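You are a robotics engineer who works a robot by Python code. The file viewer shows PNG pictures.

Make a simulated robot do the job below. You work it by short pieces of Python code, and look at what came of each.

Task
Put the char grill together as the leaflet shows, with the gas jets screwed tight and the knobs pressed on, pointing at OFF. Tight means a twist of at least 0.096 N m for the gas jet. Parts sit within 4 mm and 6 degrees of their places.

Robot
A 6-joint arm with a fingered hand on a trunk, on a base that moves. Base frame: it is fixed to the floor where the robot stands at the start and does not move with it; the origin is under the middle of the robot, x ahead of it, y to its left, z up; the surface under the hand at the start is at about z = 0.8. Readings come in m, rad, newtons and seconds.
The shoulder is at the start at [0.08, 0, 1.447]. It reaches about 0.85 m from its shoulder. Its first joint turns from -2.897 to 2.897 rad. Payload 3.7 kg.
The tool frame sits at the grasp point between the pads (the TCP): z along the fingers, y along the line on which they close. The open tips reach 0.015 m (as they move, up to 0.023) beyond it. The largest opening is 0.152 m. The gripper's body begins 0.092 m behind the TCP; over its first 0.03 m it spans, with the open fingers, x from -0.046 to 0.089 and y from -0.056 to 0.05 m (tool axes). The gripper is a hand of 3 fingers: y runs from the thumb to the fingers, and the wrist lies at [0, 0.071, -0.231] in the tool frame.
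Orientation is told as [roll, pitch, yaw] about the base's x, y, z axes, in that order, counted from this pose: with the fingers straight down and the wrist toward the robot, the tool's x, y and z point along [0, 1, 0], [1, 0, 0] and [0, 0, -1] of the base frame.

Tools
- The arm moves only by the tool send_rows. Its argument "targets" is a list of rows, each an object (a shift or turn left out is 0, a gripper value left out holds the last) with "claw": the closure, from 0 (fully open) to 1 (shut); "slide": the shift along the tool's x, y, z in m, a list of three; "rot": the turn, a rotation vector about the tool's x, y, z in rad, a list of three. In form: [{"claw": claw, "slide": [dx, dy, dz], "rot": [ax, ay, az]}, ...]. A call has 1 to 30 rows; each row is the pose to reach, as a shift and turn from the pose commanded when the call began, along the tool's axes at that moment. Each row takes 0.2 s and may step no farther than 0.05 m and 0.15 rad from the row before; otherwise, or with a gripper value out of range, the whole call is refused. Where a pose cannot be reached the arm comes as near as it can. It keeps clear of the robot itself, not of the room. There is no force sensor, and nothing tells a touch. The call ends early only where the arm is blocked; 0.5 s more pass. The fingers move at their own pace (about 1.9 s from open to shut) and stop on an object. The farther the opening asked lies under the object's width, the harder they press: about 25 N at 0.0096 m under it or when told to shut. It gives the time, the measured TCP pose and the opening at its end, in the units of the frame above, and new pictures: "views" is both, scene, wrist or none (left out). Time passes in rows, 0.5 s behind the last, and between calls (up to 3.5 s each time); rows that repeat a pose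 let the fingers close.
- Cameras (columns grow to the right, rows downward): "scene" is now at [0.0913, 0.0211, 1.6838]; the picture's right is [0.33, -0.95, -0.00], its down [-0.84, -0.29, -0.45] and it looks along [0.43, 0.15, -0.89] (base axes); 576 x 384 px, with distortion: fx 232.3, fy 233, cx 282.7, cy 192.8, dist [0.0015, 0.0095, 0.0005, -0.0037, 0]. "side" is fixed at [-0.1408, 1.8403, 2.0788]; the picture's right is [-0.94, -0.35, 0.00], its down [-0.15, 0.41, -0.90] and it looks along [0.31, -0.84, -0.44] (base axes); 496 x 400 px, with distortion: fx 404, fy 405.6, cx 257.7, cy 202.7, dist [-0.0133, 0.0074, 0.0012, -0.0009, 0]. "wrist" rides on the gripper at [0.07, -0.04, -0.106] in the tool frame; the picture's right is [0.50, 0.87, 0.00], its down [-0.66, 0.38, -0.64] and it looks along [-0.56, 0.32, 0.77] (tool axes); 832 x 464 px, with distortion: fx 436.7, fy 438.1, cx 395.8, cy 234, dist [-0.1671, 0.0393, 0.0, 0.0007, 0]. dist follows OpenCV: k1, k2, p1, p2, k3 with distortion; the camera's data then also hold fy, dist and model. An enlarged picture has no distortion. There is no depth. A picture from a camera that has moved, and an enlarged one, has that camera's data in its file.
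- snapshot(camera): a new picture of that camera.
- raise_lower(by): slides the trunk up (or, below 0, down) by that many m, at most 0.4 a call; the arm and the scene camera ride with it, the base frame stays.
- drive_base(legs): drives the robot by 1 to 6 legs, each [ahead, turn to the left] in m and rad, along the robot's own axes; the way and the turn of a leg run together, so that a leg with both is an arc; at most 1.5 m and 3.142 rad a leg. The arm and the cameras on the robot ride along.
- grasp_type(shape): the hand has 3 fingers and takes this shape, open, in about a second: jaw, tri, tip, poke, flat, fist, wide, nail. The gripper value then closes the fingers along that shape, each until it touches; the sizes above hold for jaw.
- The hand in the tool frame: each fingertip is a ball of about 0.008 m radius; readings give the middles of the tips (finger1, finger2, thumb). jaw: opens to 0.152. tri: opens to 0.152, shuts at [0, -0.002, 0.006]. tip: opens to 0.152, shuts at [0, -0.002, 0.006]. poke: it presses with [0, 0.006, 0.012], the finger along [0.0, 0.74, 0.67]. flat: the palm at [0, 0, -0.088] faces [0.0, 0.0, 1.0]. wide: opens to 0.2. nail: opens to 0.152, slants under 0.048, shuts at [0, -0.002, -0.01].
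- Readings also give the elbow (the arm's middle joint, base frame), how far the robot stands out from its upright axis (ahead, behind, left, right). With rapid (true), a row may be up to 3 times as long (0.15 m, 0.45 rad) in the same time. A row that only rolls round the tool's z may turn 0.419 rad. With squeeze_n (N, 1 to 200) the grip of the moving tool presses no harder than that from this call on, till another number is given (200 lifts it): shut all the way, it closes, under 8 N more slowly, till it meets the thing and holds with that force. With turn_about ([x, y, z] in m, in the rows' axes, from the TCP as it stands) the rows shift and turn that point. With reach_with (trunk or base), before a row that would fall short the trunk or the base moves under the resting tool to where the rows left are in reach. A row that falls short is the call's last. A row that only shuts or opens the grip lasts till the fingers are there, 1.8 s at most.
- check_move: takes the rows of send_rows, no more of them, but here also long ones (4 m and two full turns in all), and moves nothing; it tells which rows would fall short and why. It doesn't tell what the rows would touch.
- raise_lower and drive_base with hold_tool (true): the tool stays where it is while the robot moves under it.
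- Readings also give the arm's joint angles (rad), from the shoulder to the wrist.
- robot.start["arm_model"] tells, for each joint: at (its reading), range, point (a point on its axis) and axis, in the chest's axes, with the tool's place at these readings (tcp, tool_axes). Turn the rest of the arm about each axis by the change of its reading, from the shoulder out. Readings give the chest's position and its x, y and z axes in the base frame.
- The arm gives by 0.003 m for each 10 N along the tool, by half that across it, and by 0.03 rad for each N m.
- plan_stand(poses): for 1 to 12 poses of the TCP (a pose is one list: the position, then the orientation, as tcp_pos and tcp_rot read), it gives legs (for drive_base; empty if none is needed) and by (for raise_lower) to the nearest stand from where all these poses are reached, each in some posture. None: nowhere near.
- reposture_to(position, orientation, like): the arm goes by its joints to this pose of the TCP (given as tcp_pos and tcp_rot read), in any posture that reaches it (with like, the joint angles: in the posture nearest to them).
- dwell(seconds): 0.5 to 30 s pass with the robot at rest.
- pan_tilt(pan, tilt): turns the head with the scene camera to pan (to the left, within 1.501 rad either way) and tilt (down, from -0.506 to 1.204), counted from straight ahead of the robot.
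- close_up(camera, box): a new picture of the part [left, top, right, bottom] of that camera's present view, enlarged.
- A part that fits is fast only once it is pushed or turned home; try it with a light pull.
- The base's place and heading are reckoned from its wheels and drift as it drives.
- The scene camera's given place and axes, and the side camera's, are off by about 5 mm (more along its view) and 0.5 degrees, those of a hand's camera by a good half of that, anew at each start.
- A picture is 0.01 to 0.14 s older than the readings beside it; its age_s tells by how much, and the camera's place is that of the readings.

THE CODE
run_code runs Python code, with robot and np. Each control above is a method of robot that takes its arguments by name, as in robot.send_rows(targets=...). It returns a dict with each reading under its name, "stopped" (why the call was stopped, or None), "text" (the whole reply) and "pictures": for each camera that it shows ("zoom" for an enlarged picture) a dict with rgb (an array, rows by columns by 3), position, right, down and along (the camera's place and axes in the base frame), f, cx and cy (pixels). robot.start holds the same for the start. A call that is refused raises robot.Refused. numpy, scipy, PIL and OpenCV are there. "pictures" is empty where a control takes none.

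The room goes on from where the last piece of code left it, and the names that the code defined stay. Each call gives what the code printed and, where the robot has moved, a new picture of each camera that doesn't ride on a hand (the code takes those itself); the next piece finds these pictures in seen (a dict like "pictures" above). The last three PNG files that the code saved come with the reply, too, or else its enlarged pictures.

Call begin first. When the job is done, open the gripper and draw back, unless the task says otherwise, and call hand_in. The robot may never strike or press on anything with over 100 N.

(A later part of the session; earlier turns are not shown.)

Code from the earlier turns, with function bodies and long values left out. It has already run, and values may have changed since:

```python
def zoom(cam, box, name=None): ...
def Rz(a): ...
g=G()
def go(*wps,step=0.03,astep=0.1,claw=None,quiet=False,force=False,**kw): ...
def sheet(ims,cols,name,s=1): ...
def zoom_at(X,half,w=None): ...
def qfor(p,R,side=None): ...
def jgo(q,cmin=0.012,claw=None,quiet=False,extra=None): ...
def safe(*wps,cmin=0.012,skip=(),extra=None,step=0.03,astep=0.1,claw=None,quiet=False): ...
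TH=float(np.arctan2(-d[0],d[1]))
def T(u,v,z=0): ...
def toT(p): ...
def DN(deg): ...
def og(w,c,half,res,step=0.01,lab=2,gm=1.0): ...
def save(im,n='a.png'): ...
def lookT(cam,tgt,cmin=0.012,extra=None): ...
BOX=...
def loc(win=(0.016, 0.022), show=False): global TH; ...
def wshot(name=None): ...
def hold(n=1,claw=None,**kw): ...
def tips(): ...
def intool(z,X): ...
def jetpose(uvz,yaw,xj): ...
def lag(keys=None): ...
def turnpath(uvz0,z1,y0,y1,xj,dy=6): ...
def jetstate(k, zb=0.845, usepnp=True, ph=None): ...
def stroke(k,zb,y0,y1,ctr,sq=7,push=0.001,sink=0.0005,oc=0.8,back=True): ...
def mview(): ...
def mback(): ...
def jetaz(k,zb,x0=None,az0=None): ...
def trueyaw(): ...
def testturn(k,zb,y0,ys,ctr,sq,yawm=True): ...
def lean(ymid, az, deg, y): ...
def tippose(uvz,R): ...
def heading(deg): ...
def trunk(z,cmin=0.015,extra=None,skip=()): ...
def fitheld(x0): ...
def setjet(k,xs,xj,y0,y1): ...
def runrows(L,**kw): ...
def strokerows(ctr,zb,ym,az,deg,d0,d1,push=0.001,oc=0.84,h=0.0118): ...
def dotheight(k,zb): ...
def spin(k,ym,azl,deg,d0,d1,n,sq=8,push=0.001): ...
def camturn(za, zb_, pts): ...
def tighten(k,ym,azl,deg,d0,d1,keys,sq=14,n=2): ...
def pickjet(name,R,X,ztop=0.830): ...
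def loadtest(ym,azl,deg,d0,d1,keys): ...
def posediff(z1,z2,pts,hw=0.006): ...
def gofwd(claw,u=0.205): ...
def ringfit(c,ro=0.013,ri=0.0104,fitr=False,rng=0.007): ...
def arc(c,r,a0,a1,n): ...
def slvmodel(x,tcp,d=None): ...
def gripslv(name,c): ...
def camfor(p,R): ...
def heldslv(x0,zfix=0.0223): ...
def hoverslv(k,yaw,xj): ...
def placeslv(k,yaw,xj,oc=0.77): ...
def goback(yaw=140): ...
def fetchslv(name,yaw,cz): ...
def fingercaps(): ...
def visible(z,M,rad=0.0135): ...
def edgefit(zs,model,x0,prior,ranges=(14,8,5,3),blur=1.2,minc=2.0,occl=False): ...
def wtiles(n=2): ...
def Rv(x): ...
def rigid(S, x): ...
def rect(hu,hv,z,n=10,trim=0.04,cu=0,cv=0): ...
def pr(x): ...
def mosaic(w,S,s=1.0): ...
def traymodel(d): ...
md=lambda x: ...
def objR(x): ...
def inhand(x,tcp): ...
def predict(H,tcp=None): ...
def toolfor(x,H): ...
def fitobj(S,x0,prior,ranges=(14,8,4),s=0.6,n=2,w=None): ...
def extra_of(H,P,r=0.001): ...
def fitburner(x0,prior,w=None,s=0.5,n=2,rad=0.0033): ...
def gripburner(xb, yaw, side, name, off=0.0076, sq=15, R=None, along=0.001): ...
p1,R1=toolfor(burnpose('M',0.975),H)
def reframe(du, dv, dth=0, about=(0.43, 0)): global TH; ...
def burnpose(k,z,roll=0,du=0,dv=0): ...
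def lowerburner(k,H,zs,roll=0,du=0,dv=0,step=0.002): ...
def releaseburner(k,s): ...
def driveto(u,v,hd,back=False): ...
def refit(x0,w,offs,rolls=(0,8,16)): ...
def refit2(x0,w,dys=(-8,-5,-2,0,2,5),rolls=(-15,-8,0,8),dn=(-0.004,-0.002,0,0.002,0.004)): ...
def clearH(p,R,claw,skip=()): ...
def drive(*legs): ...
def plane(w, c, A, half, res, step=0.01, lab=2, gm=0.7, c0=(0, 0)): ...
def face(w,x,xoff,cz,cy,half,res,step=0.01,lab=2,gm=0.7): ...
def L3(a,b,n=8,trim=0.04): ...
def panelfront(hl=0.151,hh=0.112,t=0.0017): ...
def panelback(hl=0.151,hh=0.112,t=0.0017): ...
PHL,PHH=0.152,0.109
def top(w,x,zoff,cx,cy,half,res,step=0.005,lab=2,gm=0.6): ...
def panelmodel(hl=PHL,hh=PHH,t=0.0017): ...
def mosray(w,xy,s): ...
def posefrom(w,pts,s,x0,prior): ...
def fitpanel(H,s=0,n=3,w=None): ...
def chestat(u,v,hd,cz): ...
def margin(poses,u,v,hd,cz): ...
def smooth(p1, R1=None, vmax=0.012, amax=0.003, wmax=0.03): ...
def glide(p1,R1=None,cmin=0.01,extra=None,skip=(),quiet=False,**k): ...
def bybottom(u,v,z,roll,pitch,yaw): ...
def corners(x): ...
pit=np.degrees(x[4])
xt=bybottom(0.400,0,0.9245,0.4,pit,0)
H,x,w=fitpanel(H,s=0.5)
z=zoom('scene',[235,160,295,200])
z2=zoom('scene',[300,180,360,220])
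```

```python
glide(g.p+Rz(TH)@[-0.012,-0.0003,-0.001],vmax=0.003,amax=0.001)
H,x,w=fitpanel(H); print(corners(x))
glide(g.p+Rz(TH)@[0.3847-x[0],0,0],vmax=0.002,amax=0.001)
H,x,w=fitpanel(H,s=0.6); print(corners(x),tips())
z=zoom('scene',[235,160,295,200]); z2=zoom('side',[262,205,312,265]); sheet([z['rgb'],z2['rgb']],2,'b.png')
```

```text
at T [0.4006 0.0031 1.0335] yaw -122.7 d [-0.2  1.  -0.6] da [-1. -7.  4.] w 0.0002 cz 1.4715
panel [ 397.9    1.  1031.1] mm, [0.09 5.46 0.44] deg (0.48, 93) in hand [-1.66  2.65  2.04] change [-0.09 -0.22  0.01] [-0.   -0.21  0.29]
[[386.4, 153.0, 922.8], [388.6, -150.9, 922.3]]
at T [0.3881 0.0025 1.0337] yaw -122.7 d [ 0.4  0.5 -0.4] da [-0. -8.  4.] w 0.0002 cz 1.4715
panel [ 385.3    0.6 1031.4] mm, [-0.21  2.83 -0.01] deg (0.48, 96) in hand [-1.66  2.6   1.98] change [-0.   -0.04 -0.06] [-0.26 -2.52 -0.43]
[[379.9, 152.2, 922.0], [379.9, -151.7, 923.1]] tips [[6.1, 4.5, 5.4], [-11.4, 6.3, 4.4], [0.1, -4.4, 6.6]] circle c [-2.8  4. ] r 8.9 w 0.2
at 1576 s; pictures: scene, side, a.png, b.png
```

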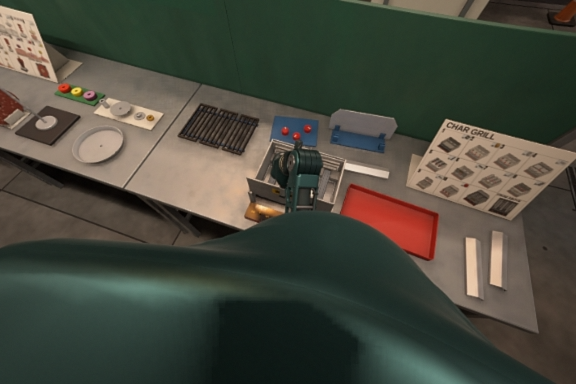

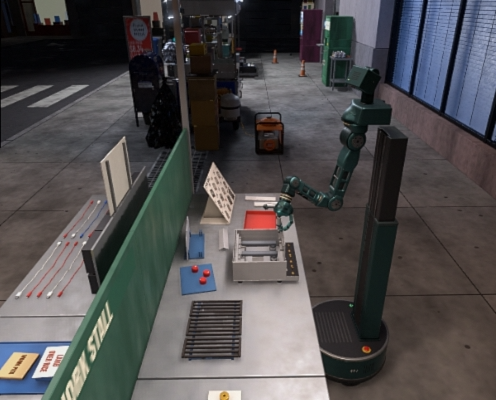

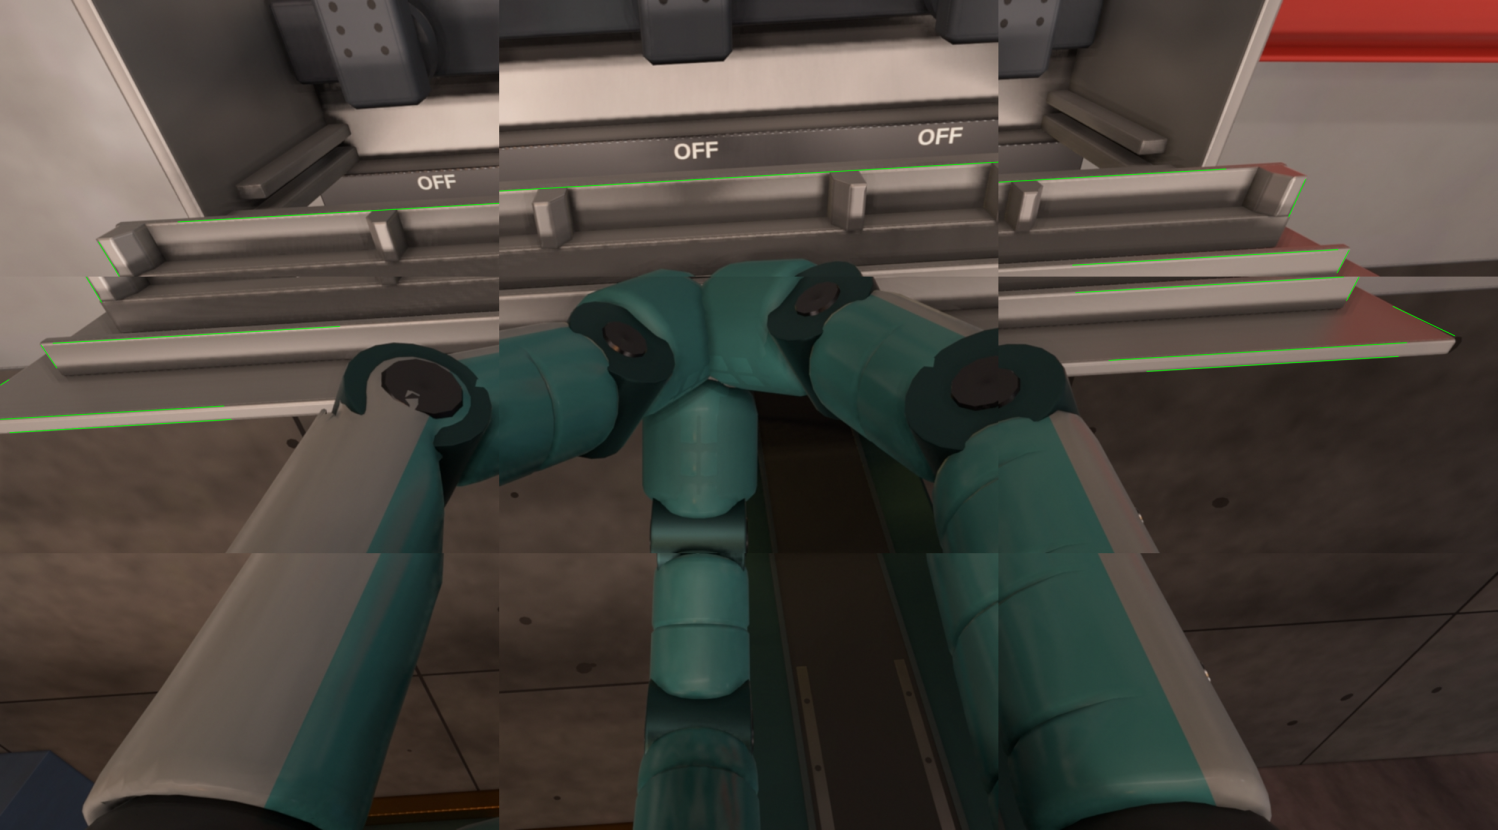

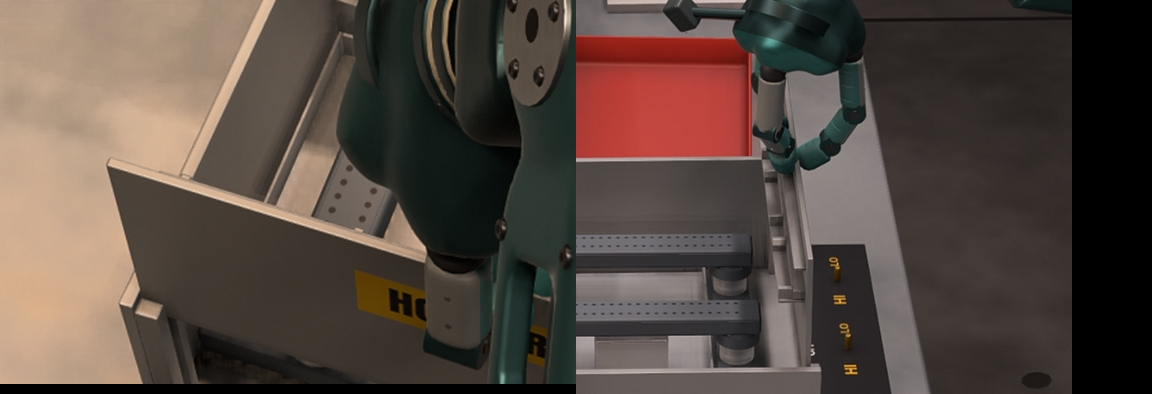

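```python
for dz in (0.008,0.008,0.014):
    glide(g.p+[0,0,-dz],vmax=0.002,amax=0.001)
    H2,x,w=fitpanel(H); print(corners(x))
    bad=abs(H2[0][2]-H[0][2])>0.001 or g.dp[2]>0.0025; H=H2
    if bad: break
mosaic(w,rigid(panelmodel(),x),0.5)
z=zoom('scene',[235,160,295,200]); z2=zoom('side',[262,205,312,265]); sheet([z['rgb'],z2['rgb']],2,'b.png')
```

```text
at T [0.3872 0.0012 1.0257] yaw -122.7 d [-0.5 -0.8 -0.4] da [-0. -8.  4.] w 0.0002 cz 1.4715
panel [ 384.1    0.3 1023.7] mm, [ 0.06  2.46 -0.01] deg (0.47, 95) in hand [-1.61  2.7   2.05] change [0.05 0.1  0.07] [ 0.26 -0.42  0.02]
[[379.4, 152.4, 915.0], [379.3, -151.6, 914.6]]
at T [0.3869 0.0004 1.0188] yaw -122.7 d [-0.8 -1.6  0.7] da [-1. -7.  4.] w 0.0002 cz 1.4715
panel [ 384.4   -0.7 1016.2] mm, [0.27 2.67 0.01] deg (0.47, 94) in hand [-1.63  2.67  2.1 ] change [-0.02 -0.03  0.05] [0.24 0.21 0.01]
[[379.3, 151.8, 908.0], [379.3, -152.2, 906.6]]
at T [0.388  0.0019 1.0032] yaw -122.7 d [ 0.3 -0.2 -0.9] da [-1. -7.  4.] w 0.0002 cz 1.4715
panel [ 385.    -0.1 1000.9] mm, [ 0.16  2.87 -0.06] deg (0.48, 95) in hand [-1.65  2.67  2.24] change [-0.02  0.    0.14] [-0.15  0.21 -0.03]
[[379.7, 152.3, 892.5], [379.4, -151.7, 891.6]]
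at 1582 s; pictures: scene, side, a.png, b.png
```

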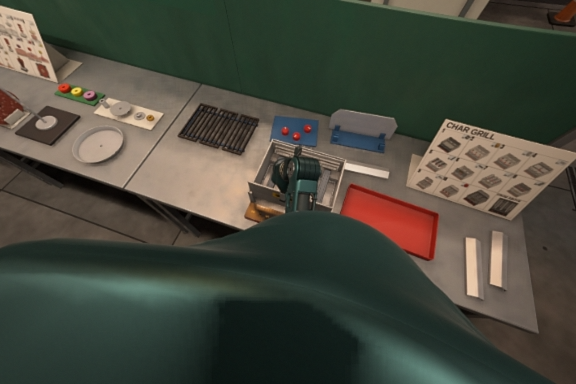

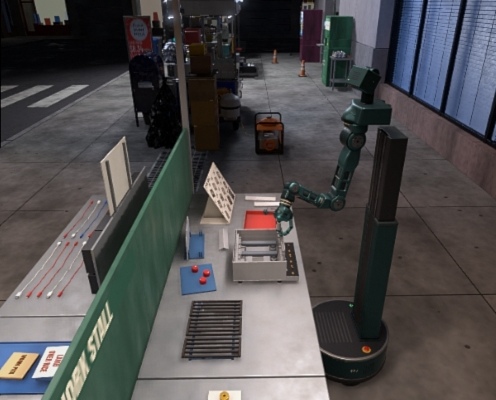

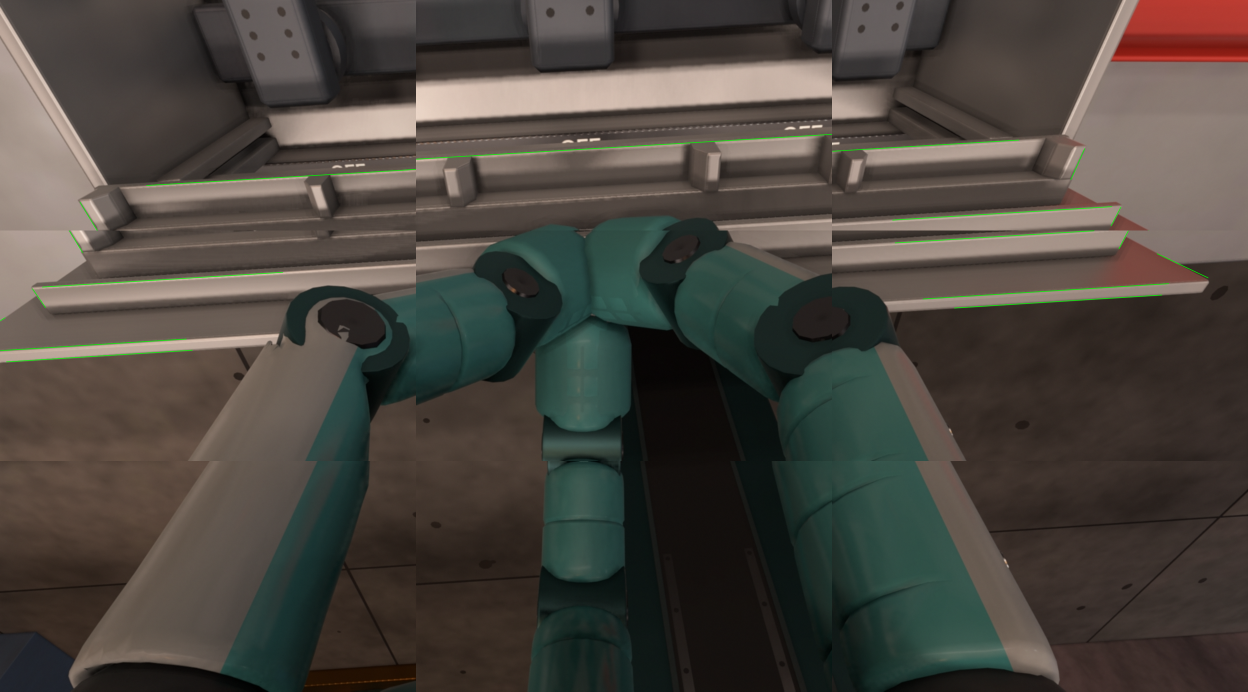

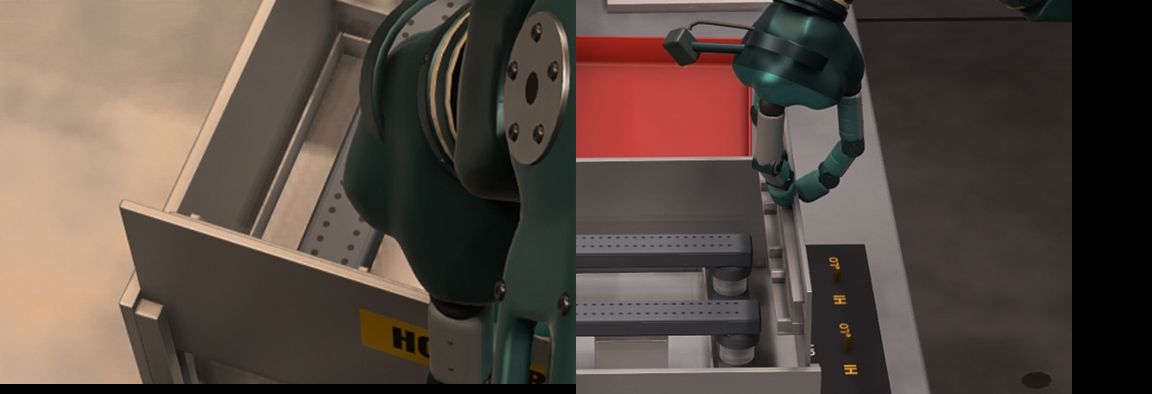

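```python
for dz in (0.025,0.024,0.008,0.004,0.003,0.003,0.003):
    glide(g.p+[0,0,-dz],vmax=0.004 if dz>0.01 else 0.0015,amax=0.001)
    H2,x,w=fitpanel(H)
    bad=abs(H2[0][2]-H[0][2])>0.001 or g.dp[2]>0.0022; H=H2
    if bad: break
mosaic(w,rigid(panelmodel(),x),0.5)
z=zoom('scene',[235,160,295,200]); z2=zoom('side',[262,205,312,265]); sheet([z['rgb'],z2['rgb']],2,'b.png')
```

```text
at T [0.387  0.0012 0.9798] yaw -122.7 d [-0.7 -0.8  0.7] da [-1. -7.  4.] w 0.0002 cz 1.4715
panel [384.1   0.3 977.5] mm, [ 0.04  2.5  -0.06] deg (0.48, 94) in hand [-1.61  2.65  2.28] change [ 0.04 -0.02  0.04] [-0.06 -0.4  -0.01]
at T [0.3876 0.0004 0.9541] yaw -122.7 d [-0.  -1.6 -1. ] da [ 2. -6.  5.] w 0.0002 cz 1.4715
panel [384.2  -1.3 951.1] mm, [ 0.72 -0.28 -0.09] deg (0.62, 91) in hand [-2.06  3.34  3.34] change [-0.45  0.69  1.05] [ 0.62 -2.85 -0.04]
at 1587 s; pictures: scene, side, a.png, b.png
```

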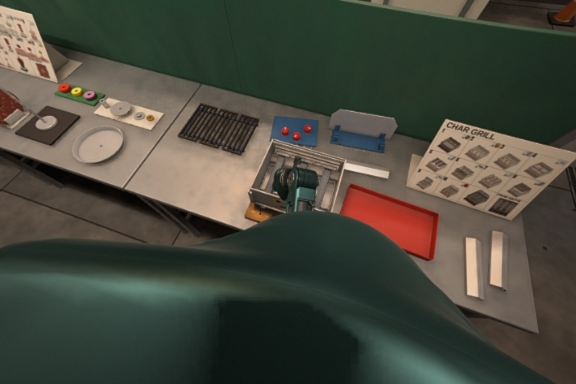

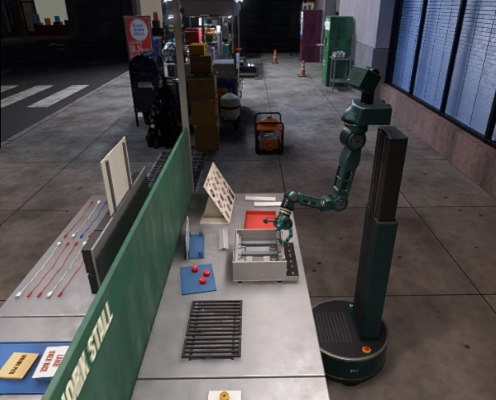

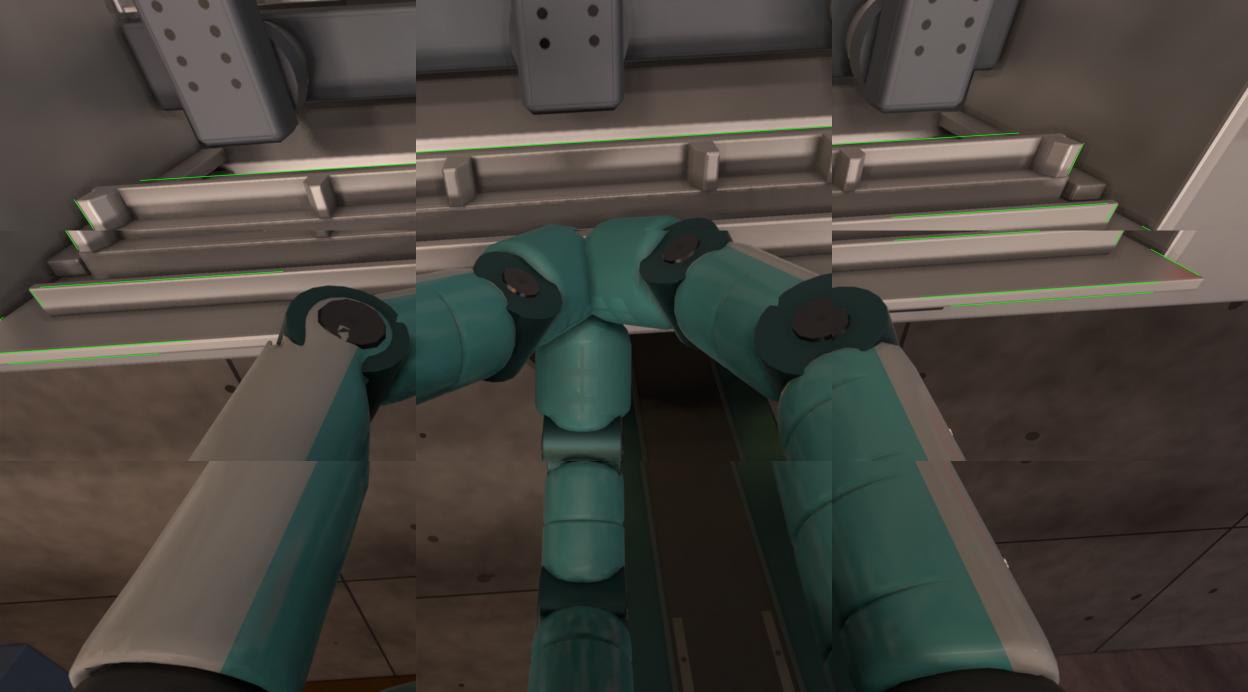

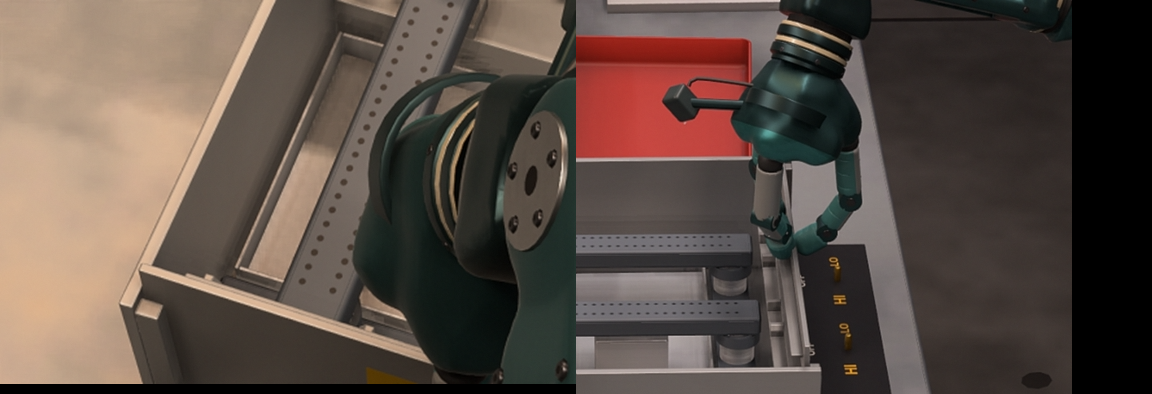

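```python
for dz in (0.009,0.004,0.003,0.002,0.002,0.002,0.002):
    glide(g.p+[0,0,-dz],vmax=0.002,amax=0.001)
    w=wshot(); print('   cam-based tcp z',toT(g.cp)[2].round(4),'cmd',g.p[2].round(4))
    if g.cp[2]-g.p[2]>0.0018: break
z=zoom('scene',[235,160,295,200]); z2=zoom('side',[262,205,312,265]); sheet([z['rgb'],z2['rgb']],2,'b.png'); wshot('a.png'); print(tips())
```

```text
at T [0.3879 0.0022 0.9464] yaw -122.7 d [0.2 0.2 0.3] da [  1. -10.   4.] w 0.0002 cz 1.4715
   cam-based tcp z 0.9462 cmd 0.9461
at T [0.3877 0.0022 0.9415] yaw -122.7 d [-0.   0.2 -0.6] da [  1. -10.   4.] w 0.0002 cz 1.4715
   cam-based tcp z 0.9417 cmd 0.9421
at T [0.3871 0.0011 0.9378] yaw -122.7 d [-0.6 -0.9 -1.3] da [  1. -10.   4.] w 0.0002 cz 1.4715
   cam-based tcp z 0.9387 cmd 0.9391
at T [0.388  0.0023 0.939 ] yaw -122.7 d [0.3 0.3 1.9] da [  2. -10.   4.] w 0.0002 cz 1.4706
   cam-based tcp z 0.9388 cmd 0.9371
at T [0.3868 0.0021 0.9365] yaw -122.7 d [-0.9  0.1  1.4] da [  2. -10.   4.] w 0.0002 cz 1.4708
   cam-based tcp z 0.9377 cmd 0.9351
tips [[6.1, 4.5, 5.4], [-10.2, 5.9, 4.7], [0.1, -4.4, 6.6]] circle c [-2.2  3.6] r 8.3 w 0.2
at 1593 s; pictures: scene, side, b.png, a.png
```

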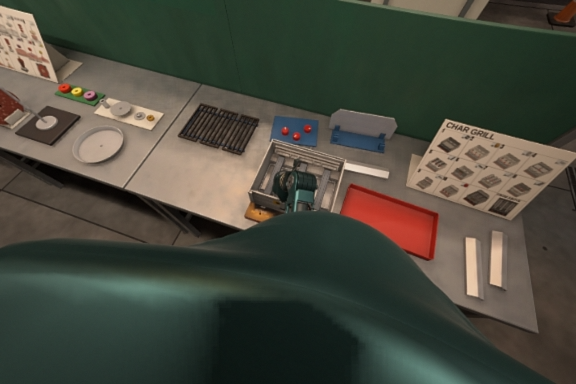

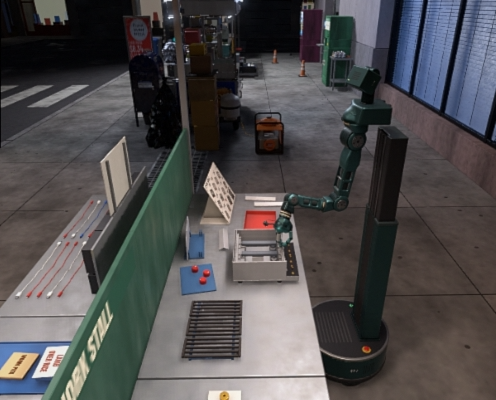

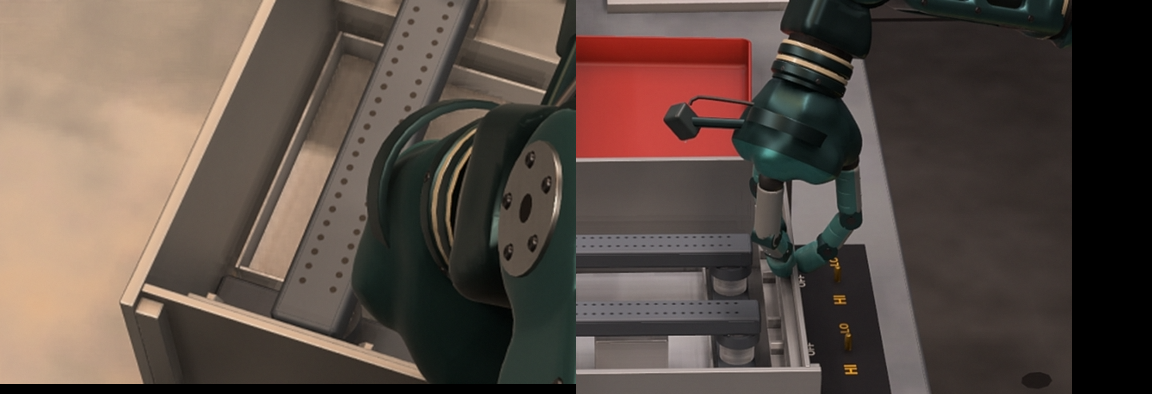

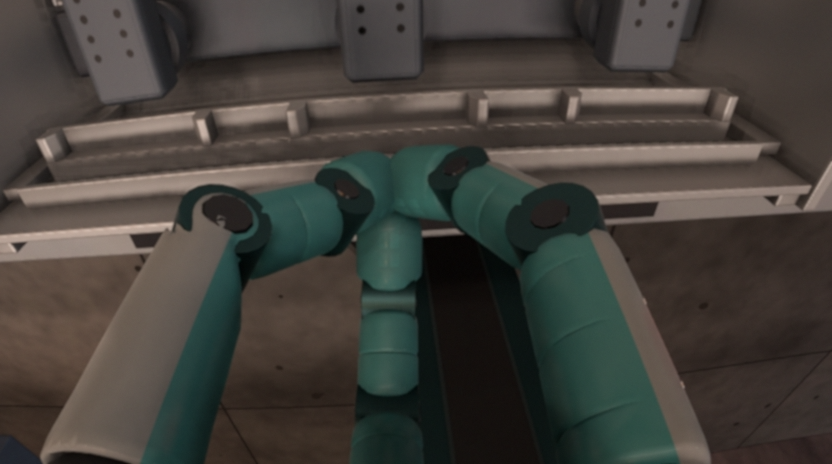

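```python
p=g.p+[0,0,0.003]
runrows([(p,g.R,1.0),(p,g.R,0.72),(p,g.R,0.72),(p,g.R,0.72),(p,g.R,0.72)]); g.free=True
go((g.p+[0,0,0.03],None),step=0.008,quiet=True)
BOX['front']=([0.383,-0.152,0.8],[0.387,0.152,0.937]); BOX['frontU']=([0.387,-0.139,0.8],[0.3955,0.139,0.92]); BOX['frontL']=([0.387,-0.139,0.8],[0.407,0.139,0.901])
safe((T(0.385,0.0,1.04),DN(-125)))
w=wtiles(3)
x,w=fitobj(panelmodel(),np.array([0.385,0,0.9365,0,0,0]),[0.001,0.001,0.002,0.01,0.01,0.01],ranges=(6,4,3),s=0.6,w=w)
```

```text
at T [ 0.3843 -0.0013  1.0389] yaw -125.2 d [-0.7 -1.3 -1.1] da [ 0. -3. -3.] w 0.0439 cz 1.4708
fit [385.5   0.6 936.6] mm, [0.12 2.12 0.12] deg (0.43, 133) sd [0.1 0.4 0.2 4.  1.3 1.1]
at 1598 s; pictures: scene, side, a.png
```

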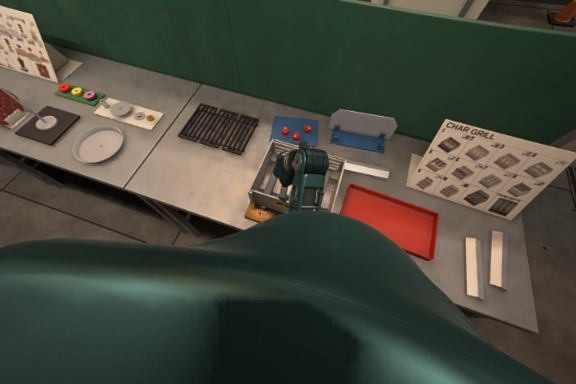

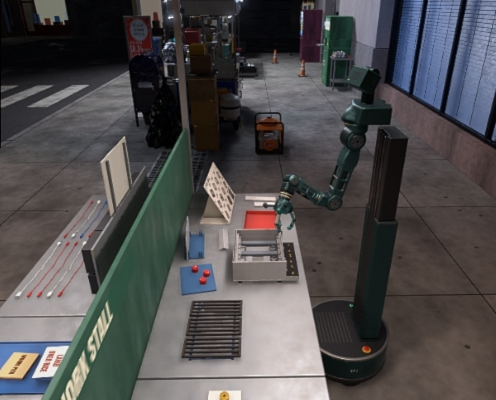

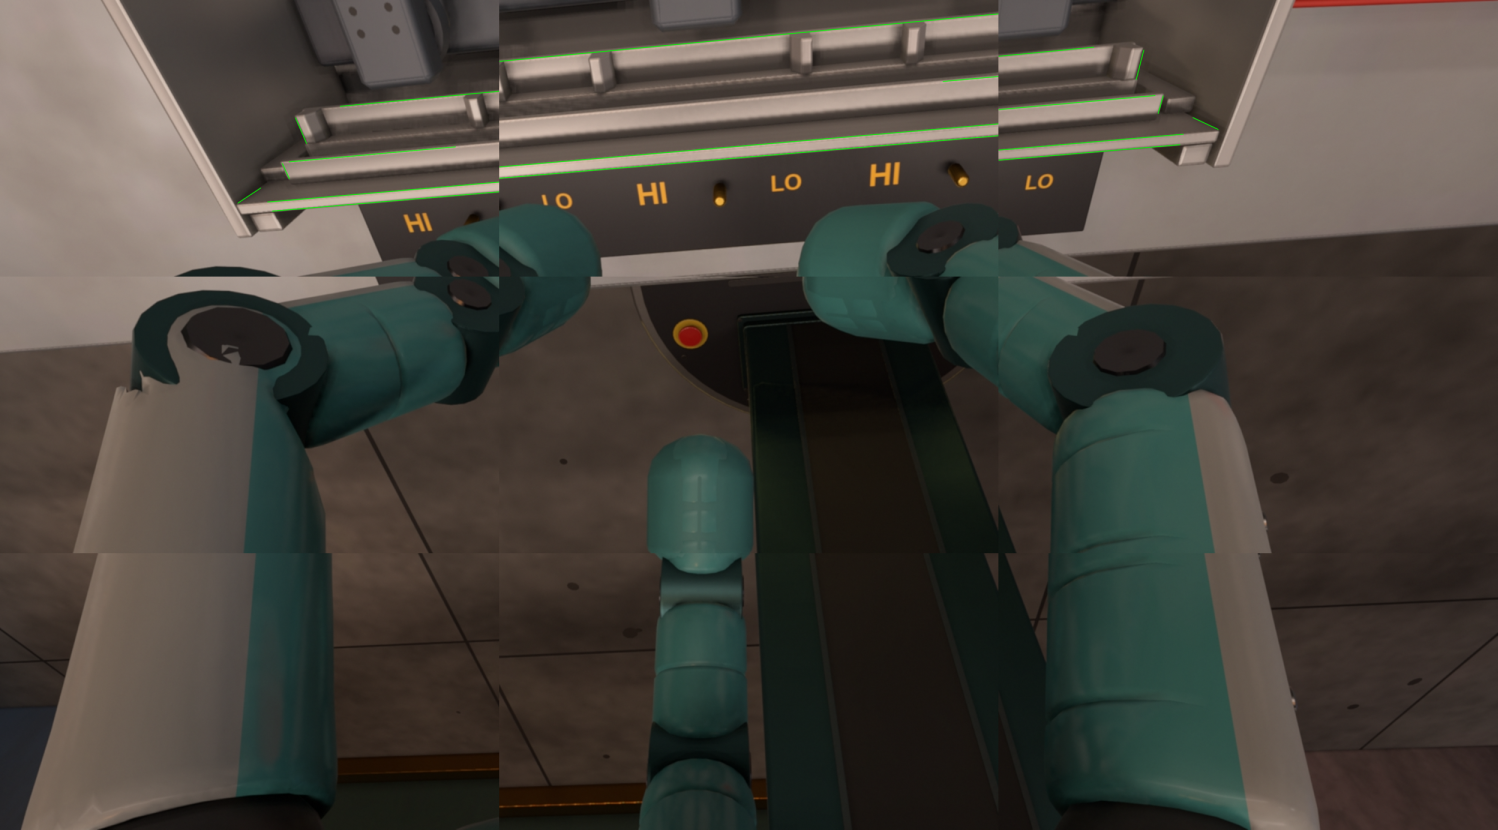

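```python
loc()
hold(1,0.0)
lookT((0.50,0.0,1.22),(0.485,0.0,0.9))
B1=wtiles(4); print(toT(B1['position']),g.r['joint angles'])
save(B1['rgb'],'b.png')
save(og(B1,(0.505,0,0.9005),(0.14,0.165),0.0002),'a.png')
```

```text
loc n 4 shift mm [-1.  -0.3] rot deg 0.12 res 0.66 scale 0.9996
at T [ 0.5024 -0.0009  1.0856] yaw -111.4 d [ 2.2 -1.5 -1. ] da [ 1. -5. -2.] w 0.152 cz 1.4708
[ 0.4991 -0.0027  1.2174] [-0.133, 0.082, 0.0, 2.066, 0.576, -1.14, 2.004]
at 1602 s; pictures: scene, side, b.png, a.png
```

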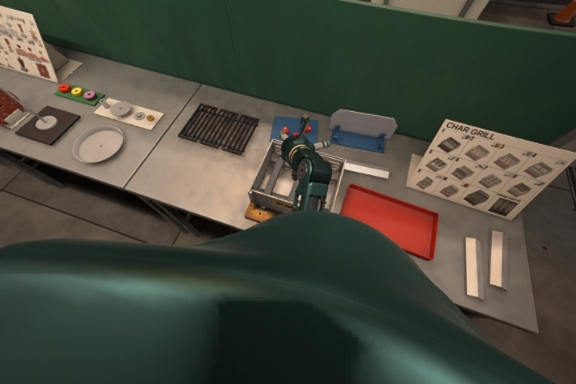

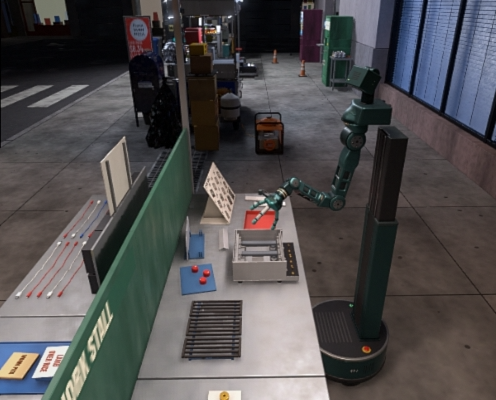

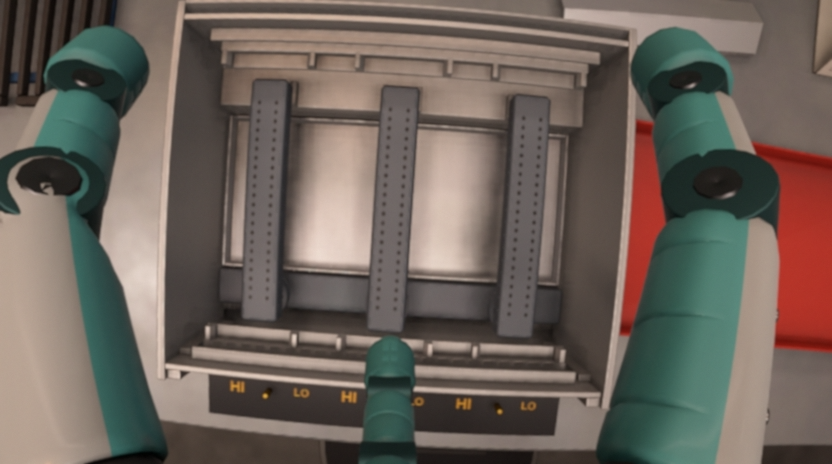

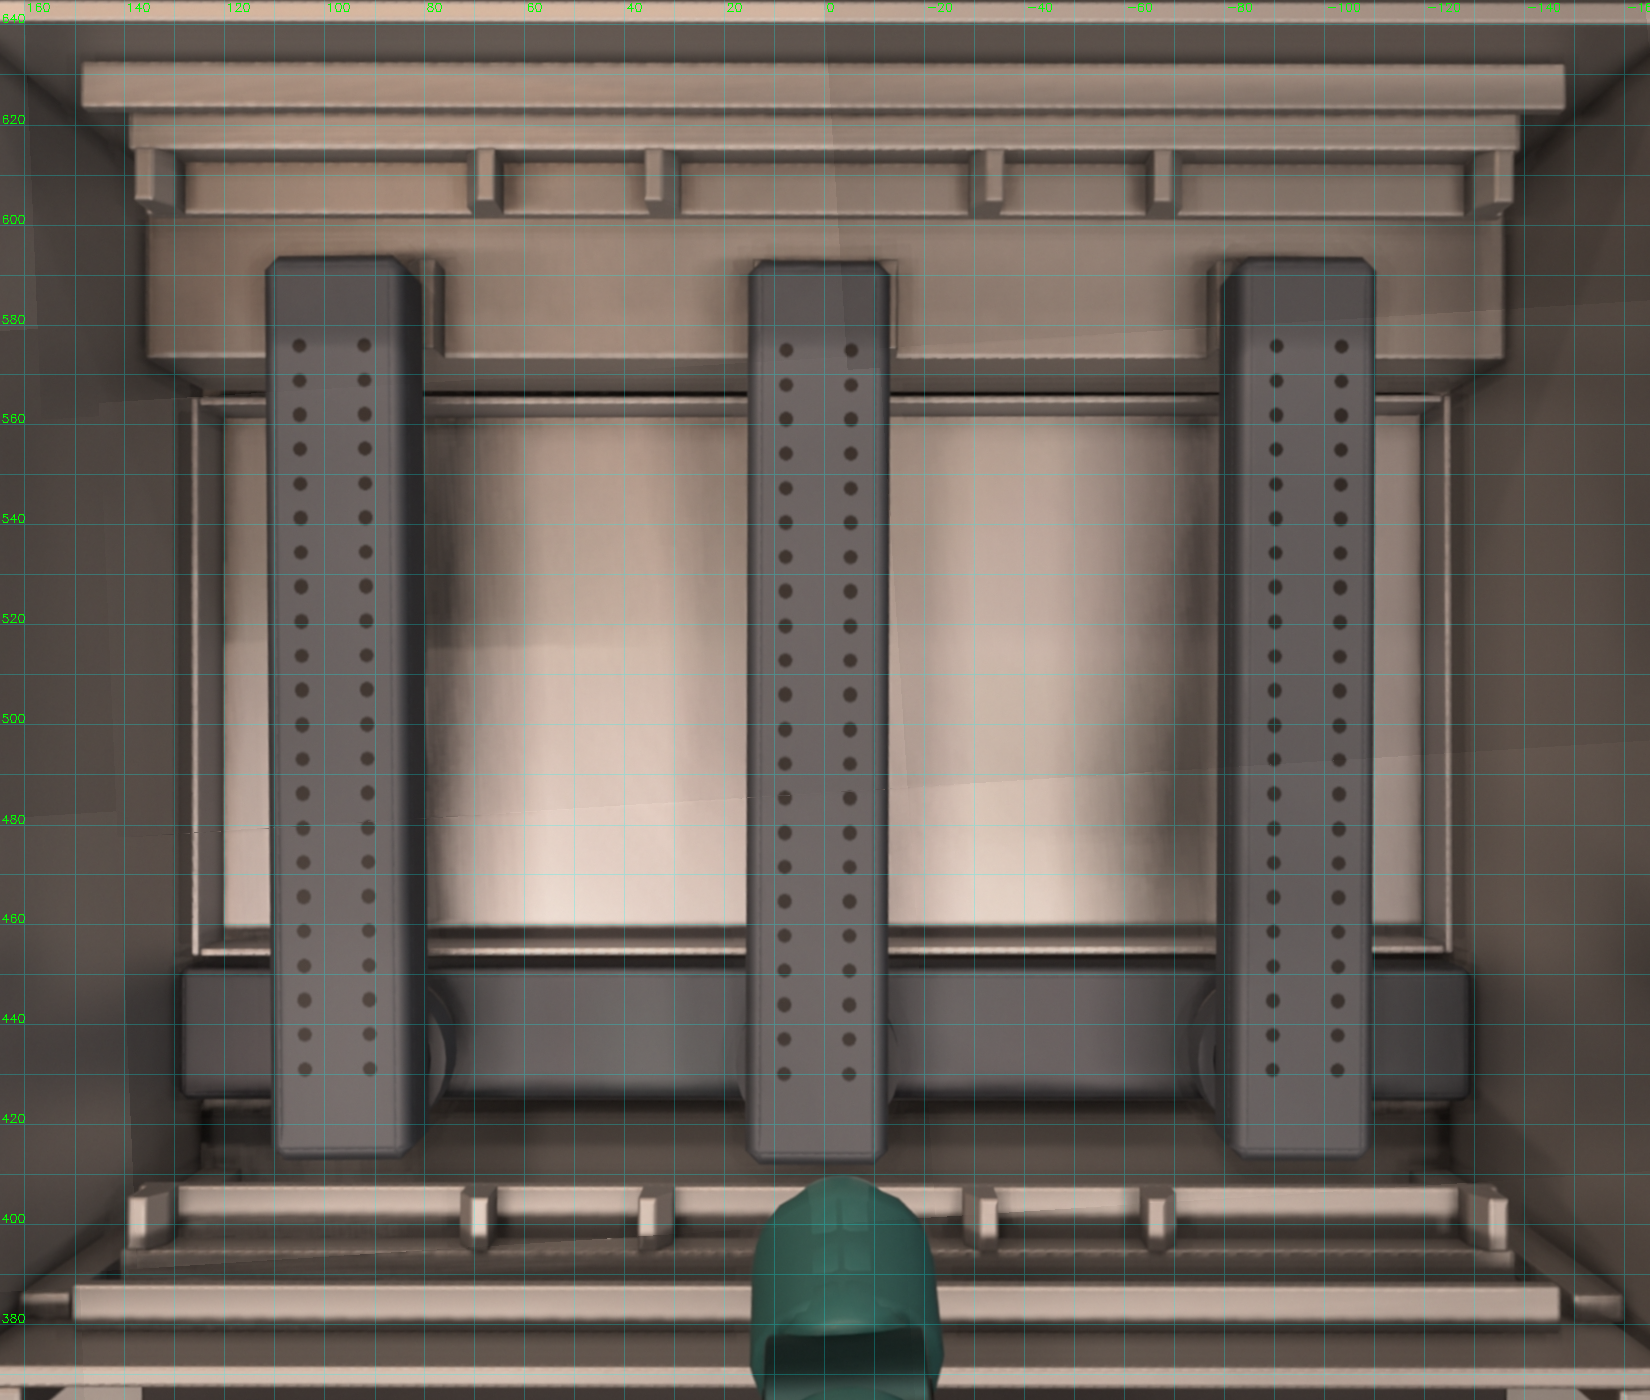

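```python
lookT((0.30,-0.58,1.10),(0.44,-0.77,0.81))
R1=wtiles(3); print(toT(R1['position']),g.r['joint angles'])
save(R1['rgb'],'b.png')
save(og(R1,(0.46,-0.78,0.804),(0.17,0.13),0.0003),'a.png')
```

```text
Traceback (most recent call last):
  File "code197", line 1, in <module>
    lookT((0.30,-0.58,1.10),(0.44,-0.77,0.81))
    ~~~~~^^^^^^^^^^^^^^^^^^^^^^^^^^^^^^^^^^^^^
  File "code41", line 20, in lookT
    raise RuntimeError('no look pose %s'%err)
RuntimeError: no look pose ['self']
at 1602 s; pictures: scene, side
```

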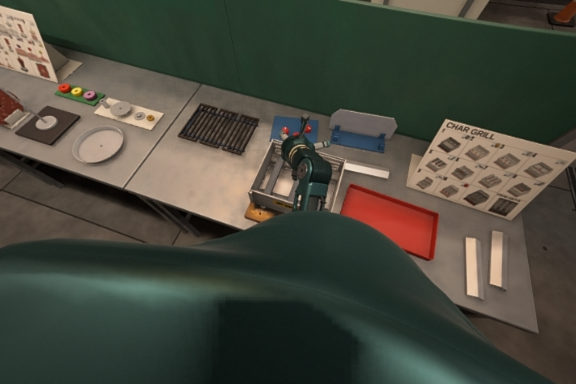

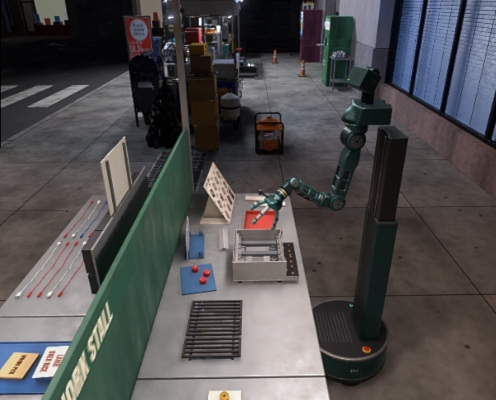

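```python
jgo(qfor(T(0.46,-0.12,1.08),DN(-140)))
drive([0.2,0])
BOX['rack']=([0.825,-0.345,0.8],[0.94,-0.06,0.84]); BOX['radA']=([0.68,-0.40,0.8],[0.765,-0.16,0.83])
for cam,tgt in [((0.70,0.0,1.0),(0.72,-0.2,0.81)),((0.70,-0.02,1.05),(0.72,-0.2,0.81))]:
    try:
        lookT(cam,tgt); break
    except RuntimeError as e: print(e)
R1=wtiles(3); print(toT(R1['position']),g.r['joint angles'])
save(R1['rgb'],'b.png')
z=zoom_at(T(0.72,-0.175,0.81),0.045); save(z['rgb'],'a.png')
```

```text
at T [ 0.4606 -0.1199  1.08  ] yaw -140.1 d [ 0.4 -0.1 -0.1] da [ 1. -1. -2.] w 0.152 cz 1.4699
base (array([ 0.1569, -0.1105]), np.float64(0.44963362004500984)) stopped None tcp [ 0.656  -0.1156  1.0803]
no look pose [(0.0031, 'wallB', (23, 21)), (0.0014, 'wallR', (21, 14)), (-0.0029, 'wallB', (25, 20)), (-0.0087, 'wallR', (14, 11)), (-0.0154, 'wallB', (17, 14)), (-0.0084, 'wallB', (26, 20)), (-0.0175, 'wallB', (16, 14)), (-0.0169, 'wallB', (13, 14)), (-0.0202, 'wallB', (19, 0)), (-0.0299, 'wallB', (21, 0)), (-0.0391, 'wallB', (76, 0)), (-0.0474, 'wallB', (69, 0))]
at T [ 0.7181 -0.0963  0.9408] yaw -65.9 d [ 4.9 -0.5 -0.1] da [-3.  2.  1.] w 0.152 cz 1.4708
[ 0.7049 -0.0237  1.0494] [0.089, 0.293, 0.0, 1.438, 0.545, -1.625, 0.918]
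at 1611 s; pictures: scene, side, b.png, a.png
```

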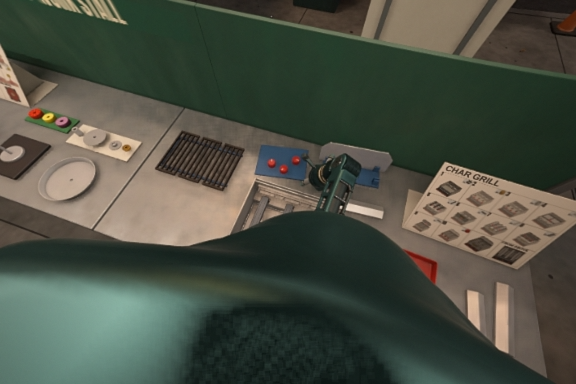

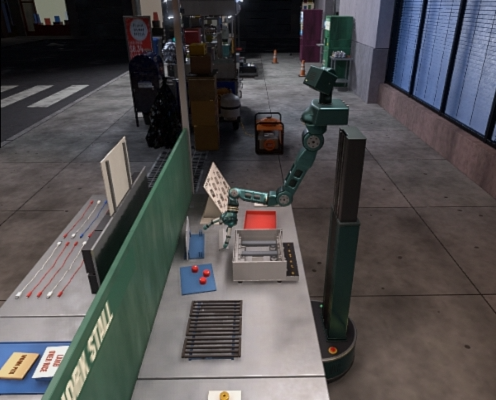

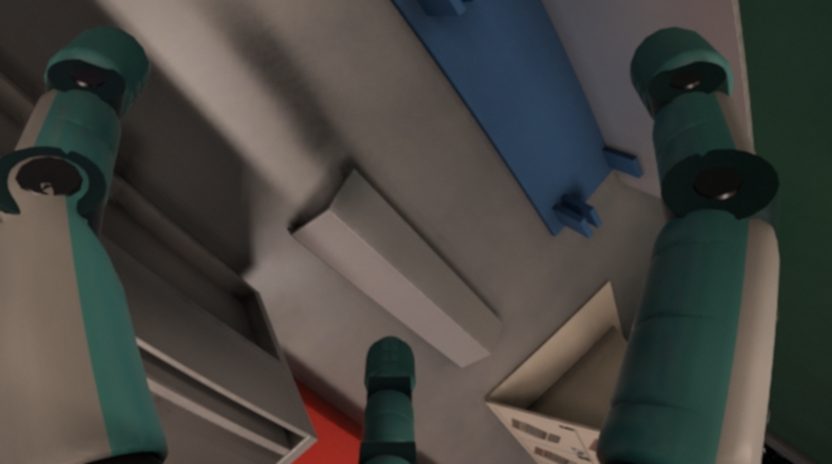

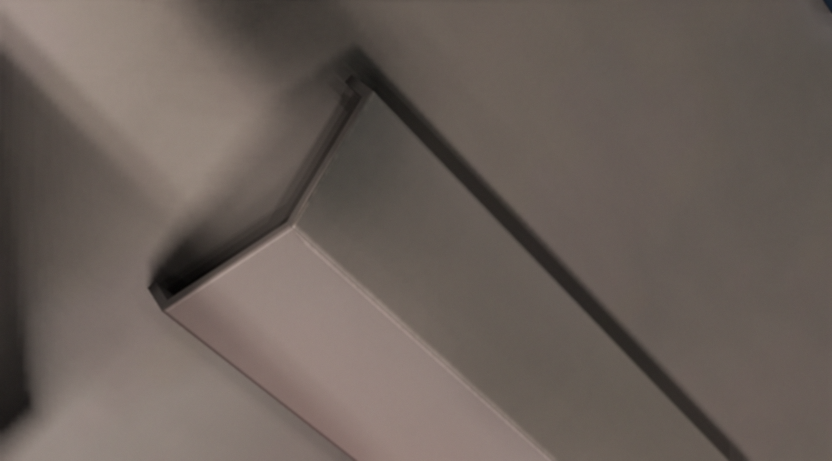

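```python
z=zoom_at(T(0.72,-0.175,0.81),0.045); R1['tiles'].append(z)
save(og(R1,(0.72,-0.285,0.8105),(0.05,0.135),0.00017,0.005,2,0.6),'a.png')
save(og(R1,(0.72,-0.175,0.803),(0.04,0.03),0.00008,0.005,2,0.5),'b.png'); R1['tiles'].pop();R1z=z
```

```text
at 1611 s; pictures: a.png, b.png
```

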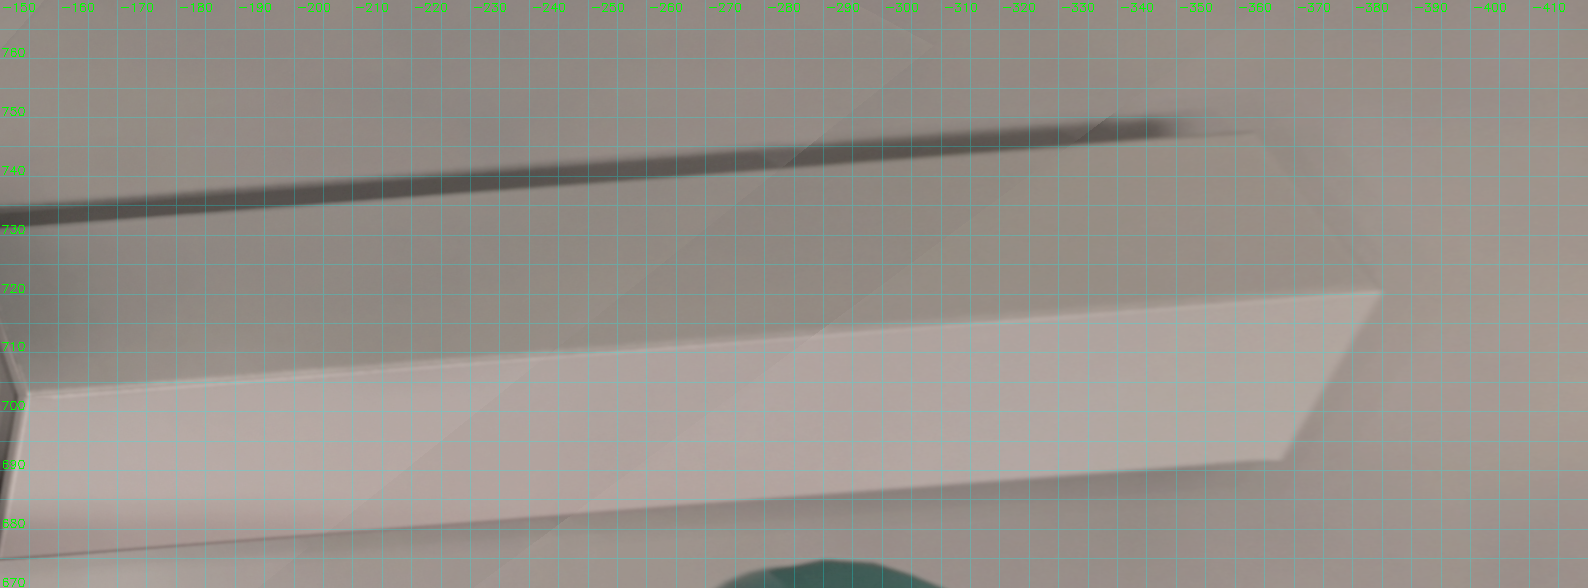

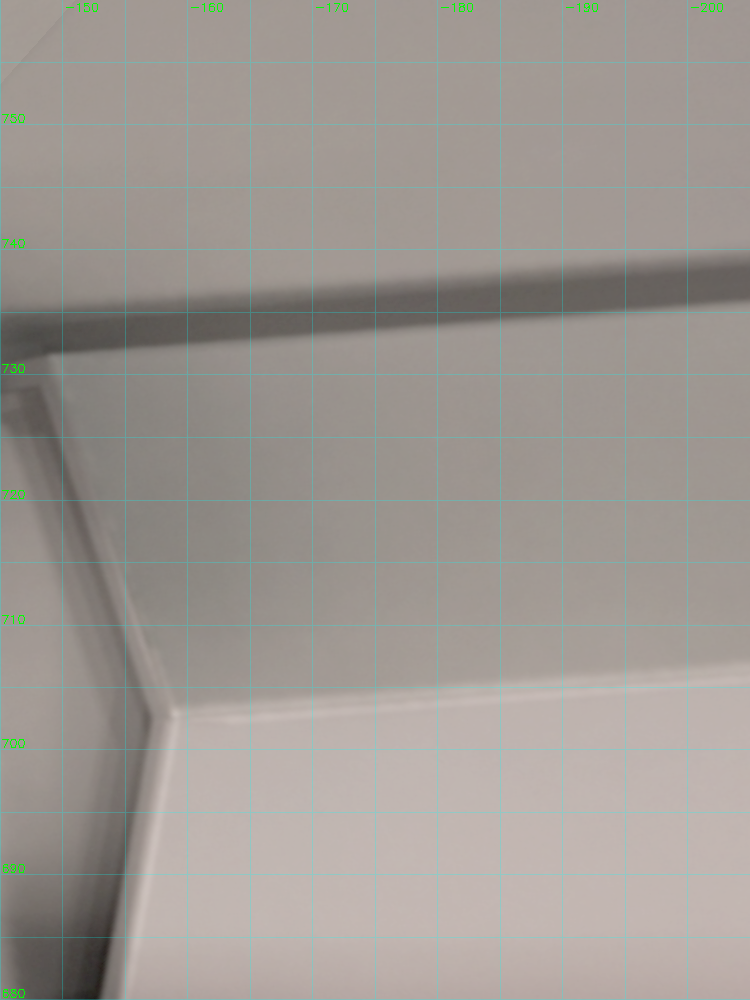

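```python
z=zoom_at(T(0.703,-0.147,0.81),0.04); R1['tiles'].append(z)
save(og(R1,(0.703,-0.15,0.803),(0.036,0.018),0.00006,0.002,5,0.5),'b.png')
print(toT(R1['position']))
```

```text
[ 0.7049 -0.0237  1.0494]
at 1611 s; pictures: b.png
```

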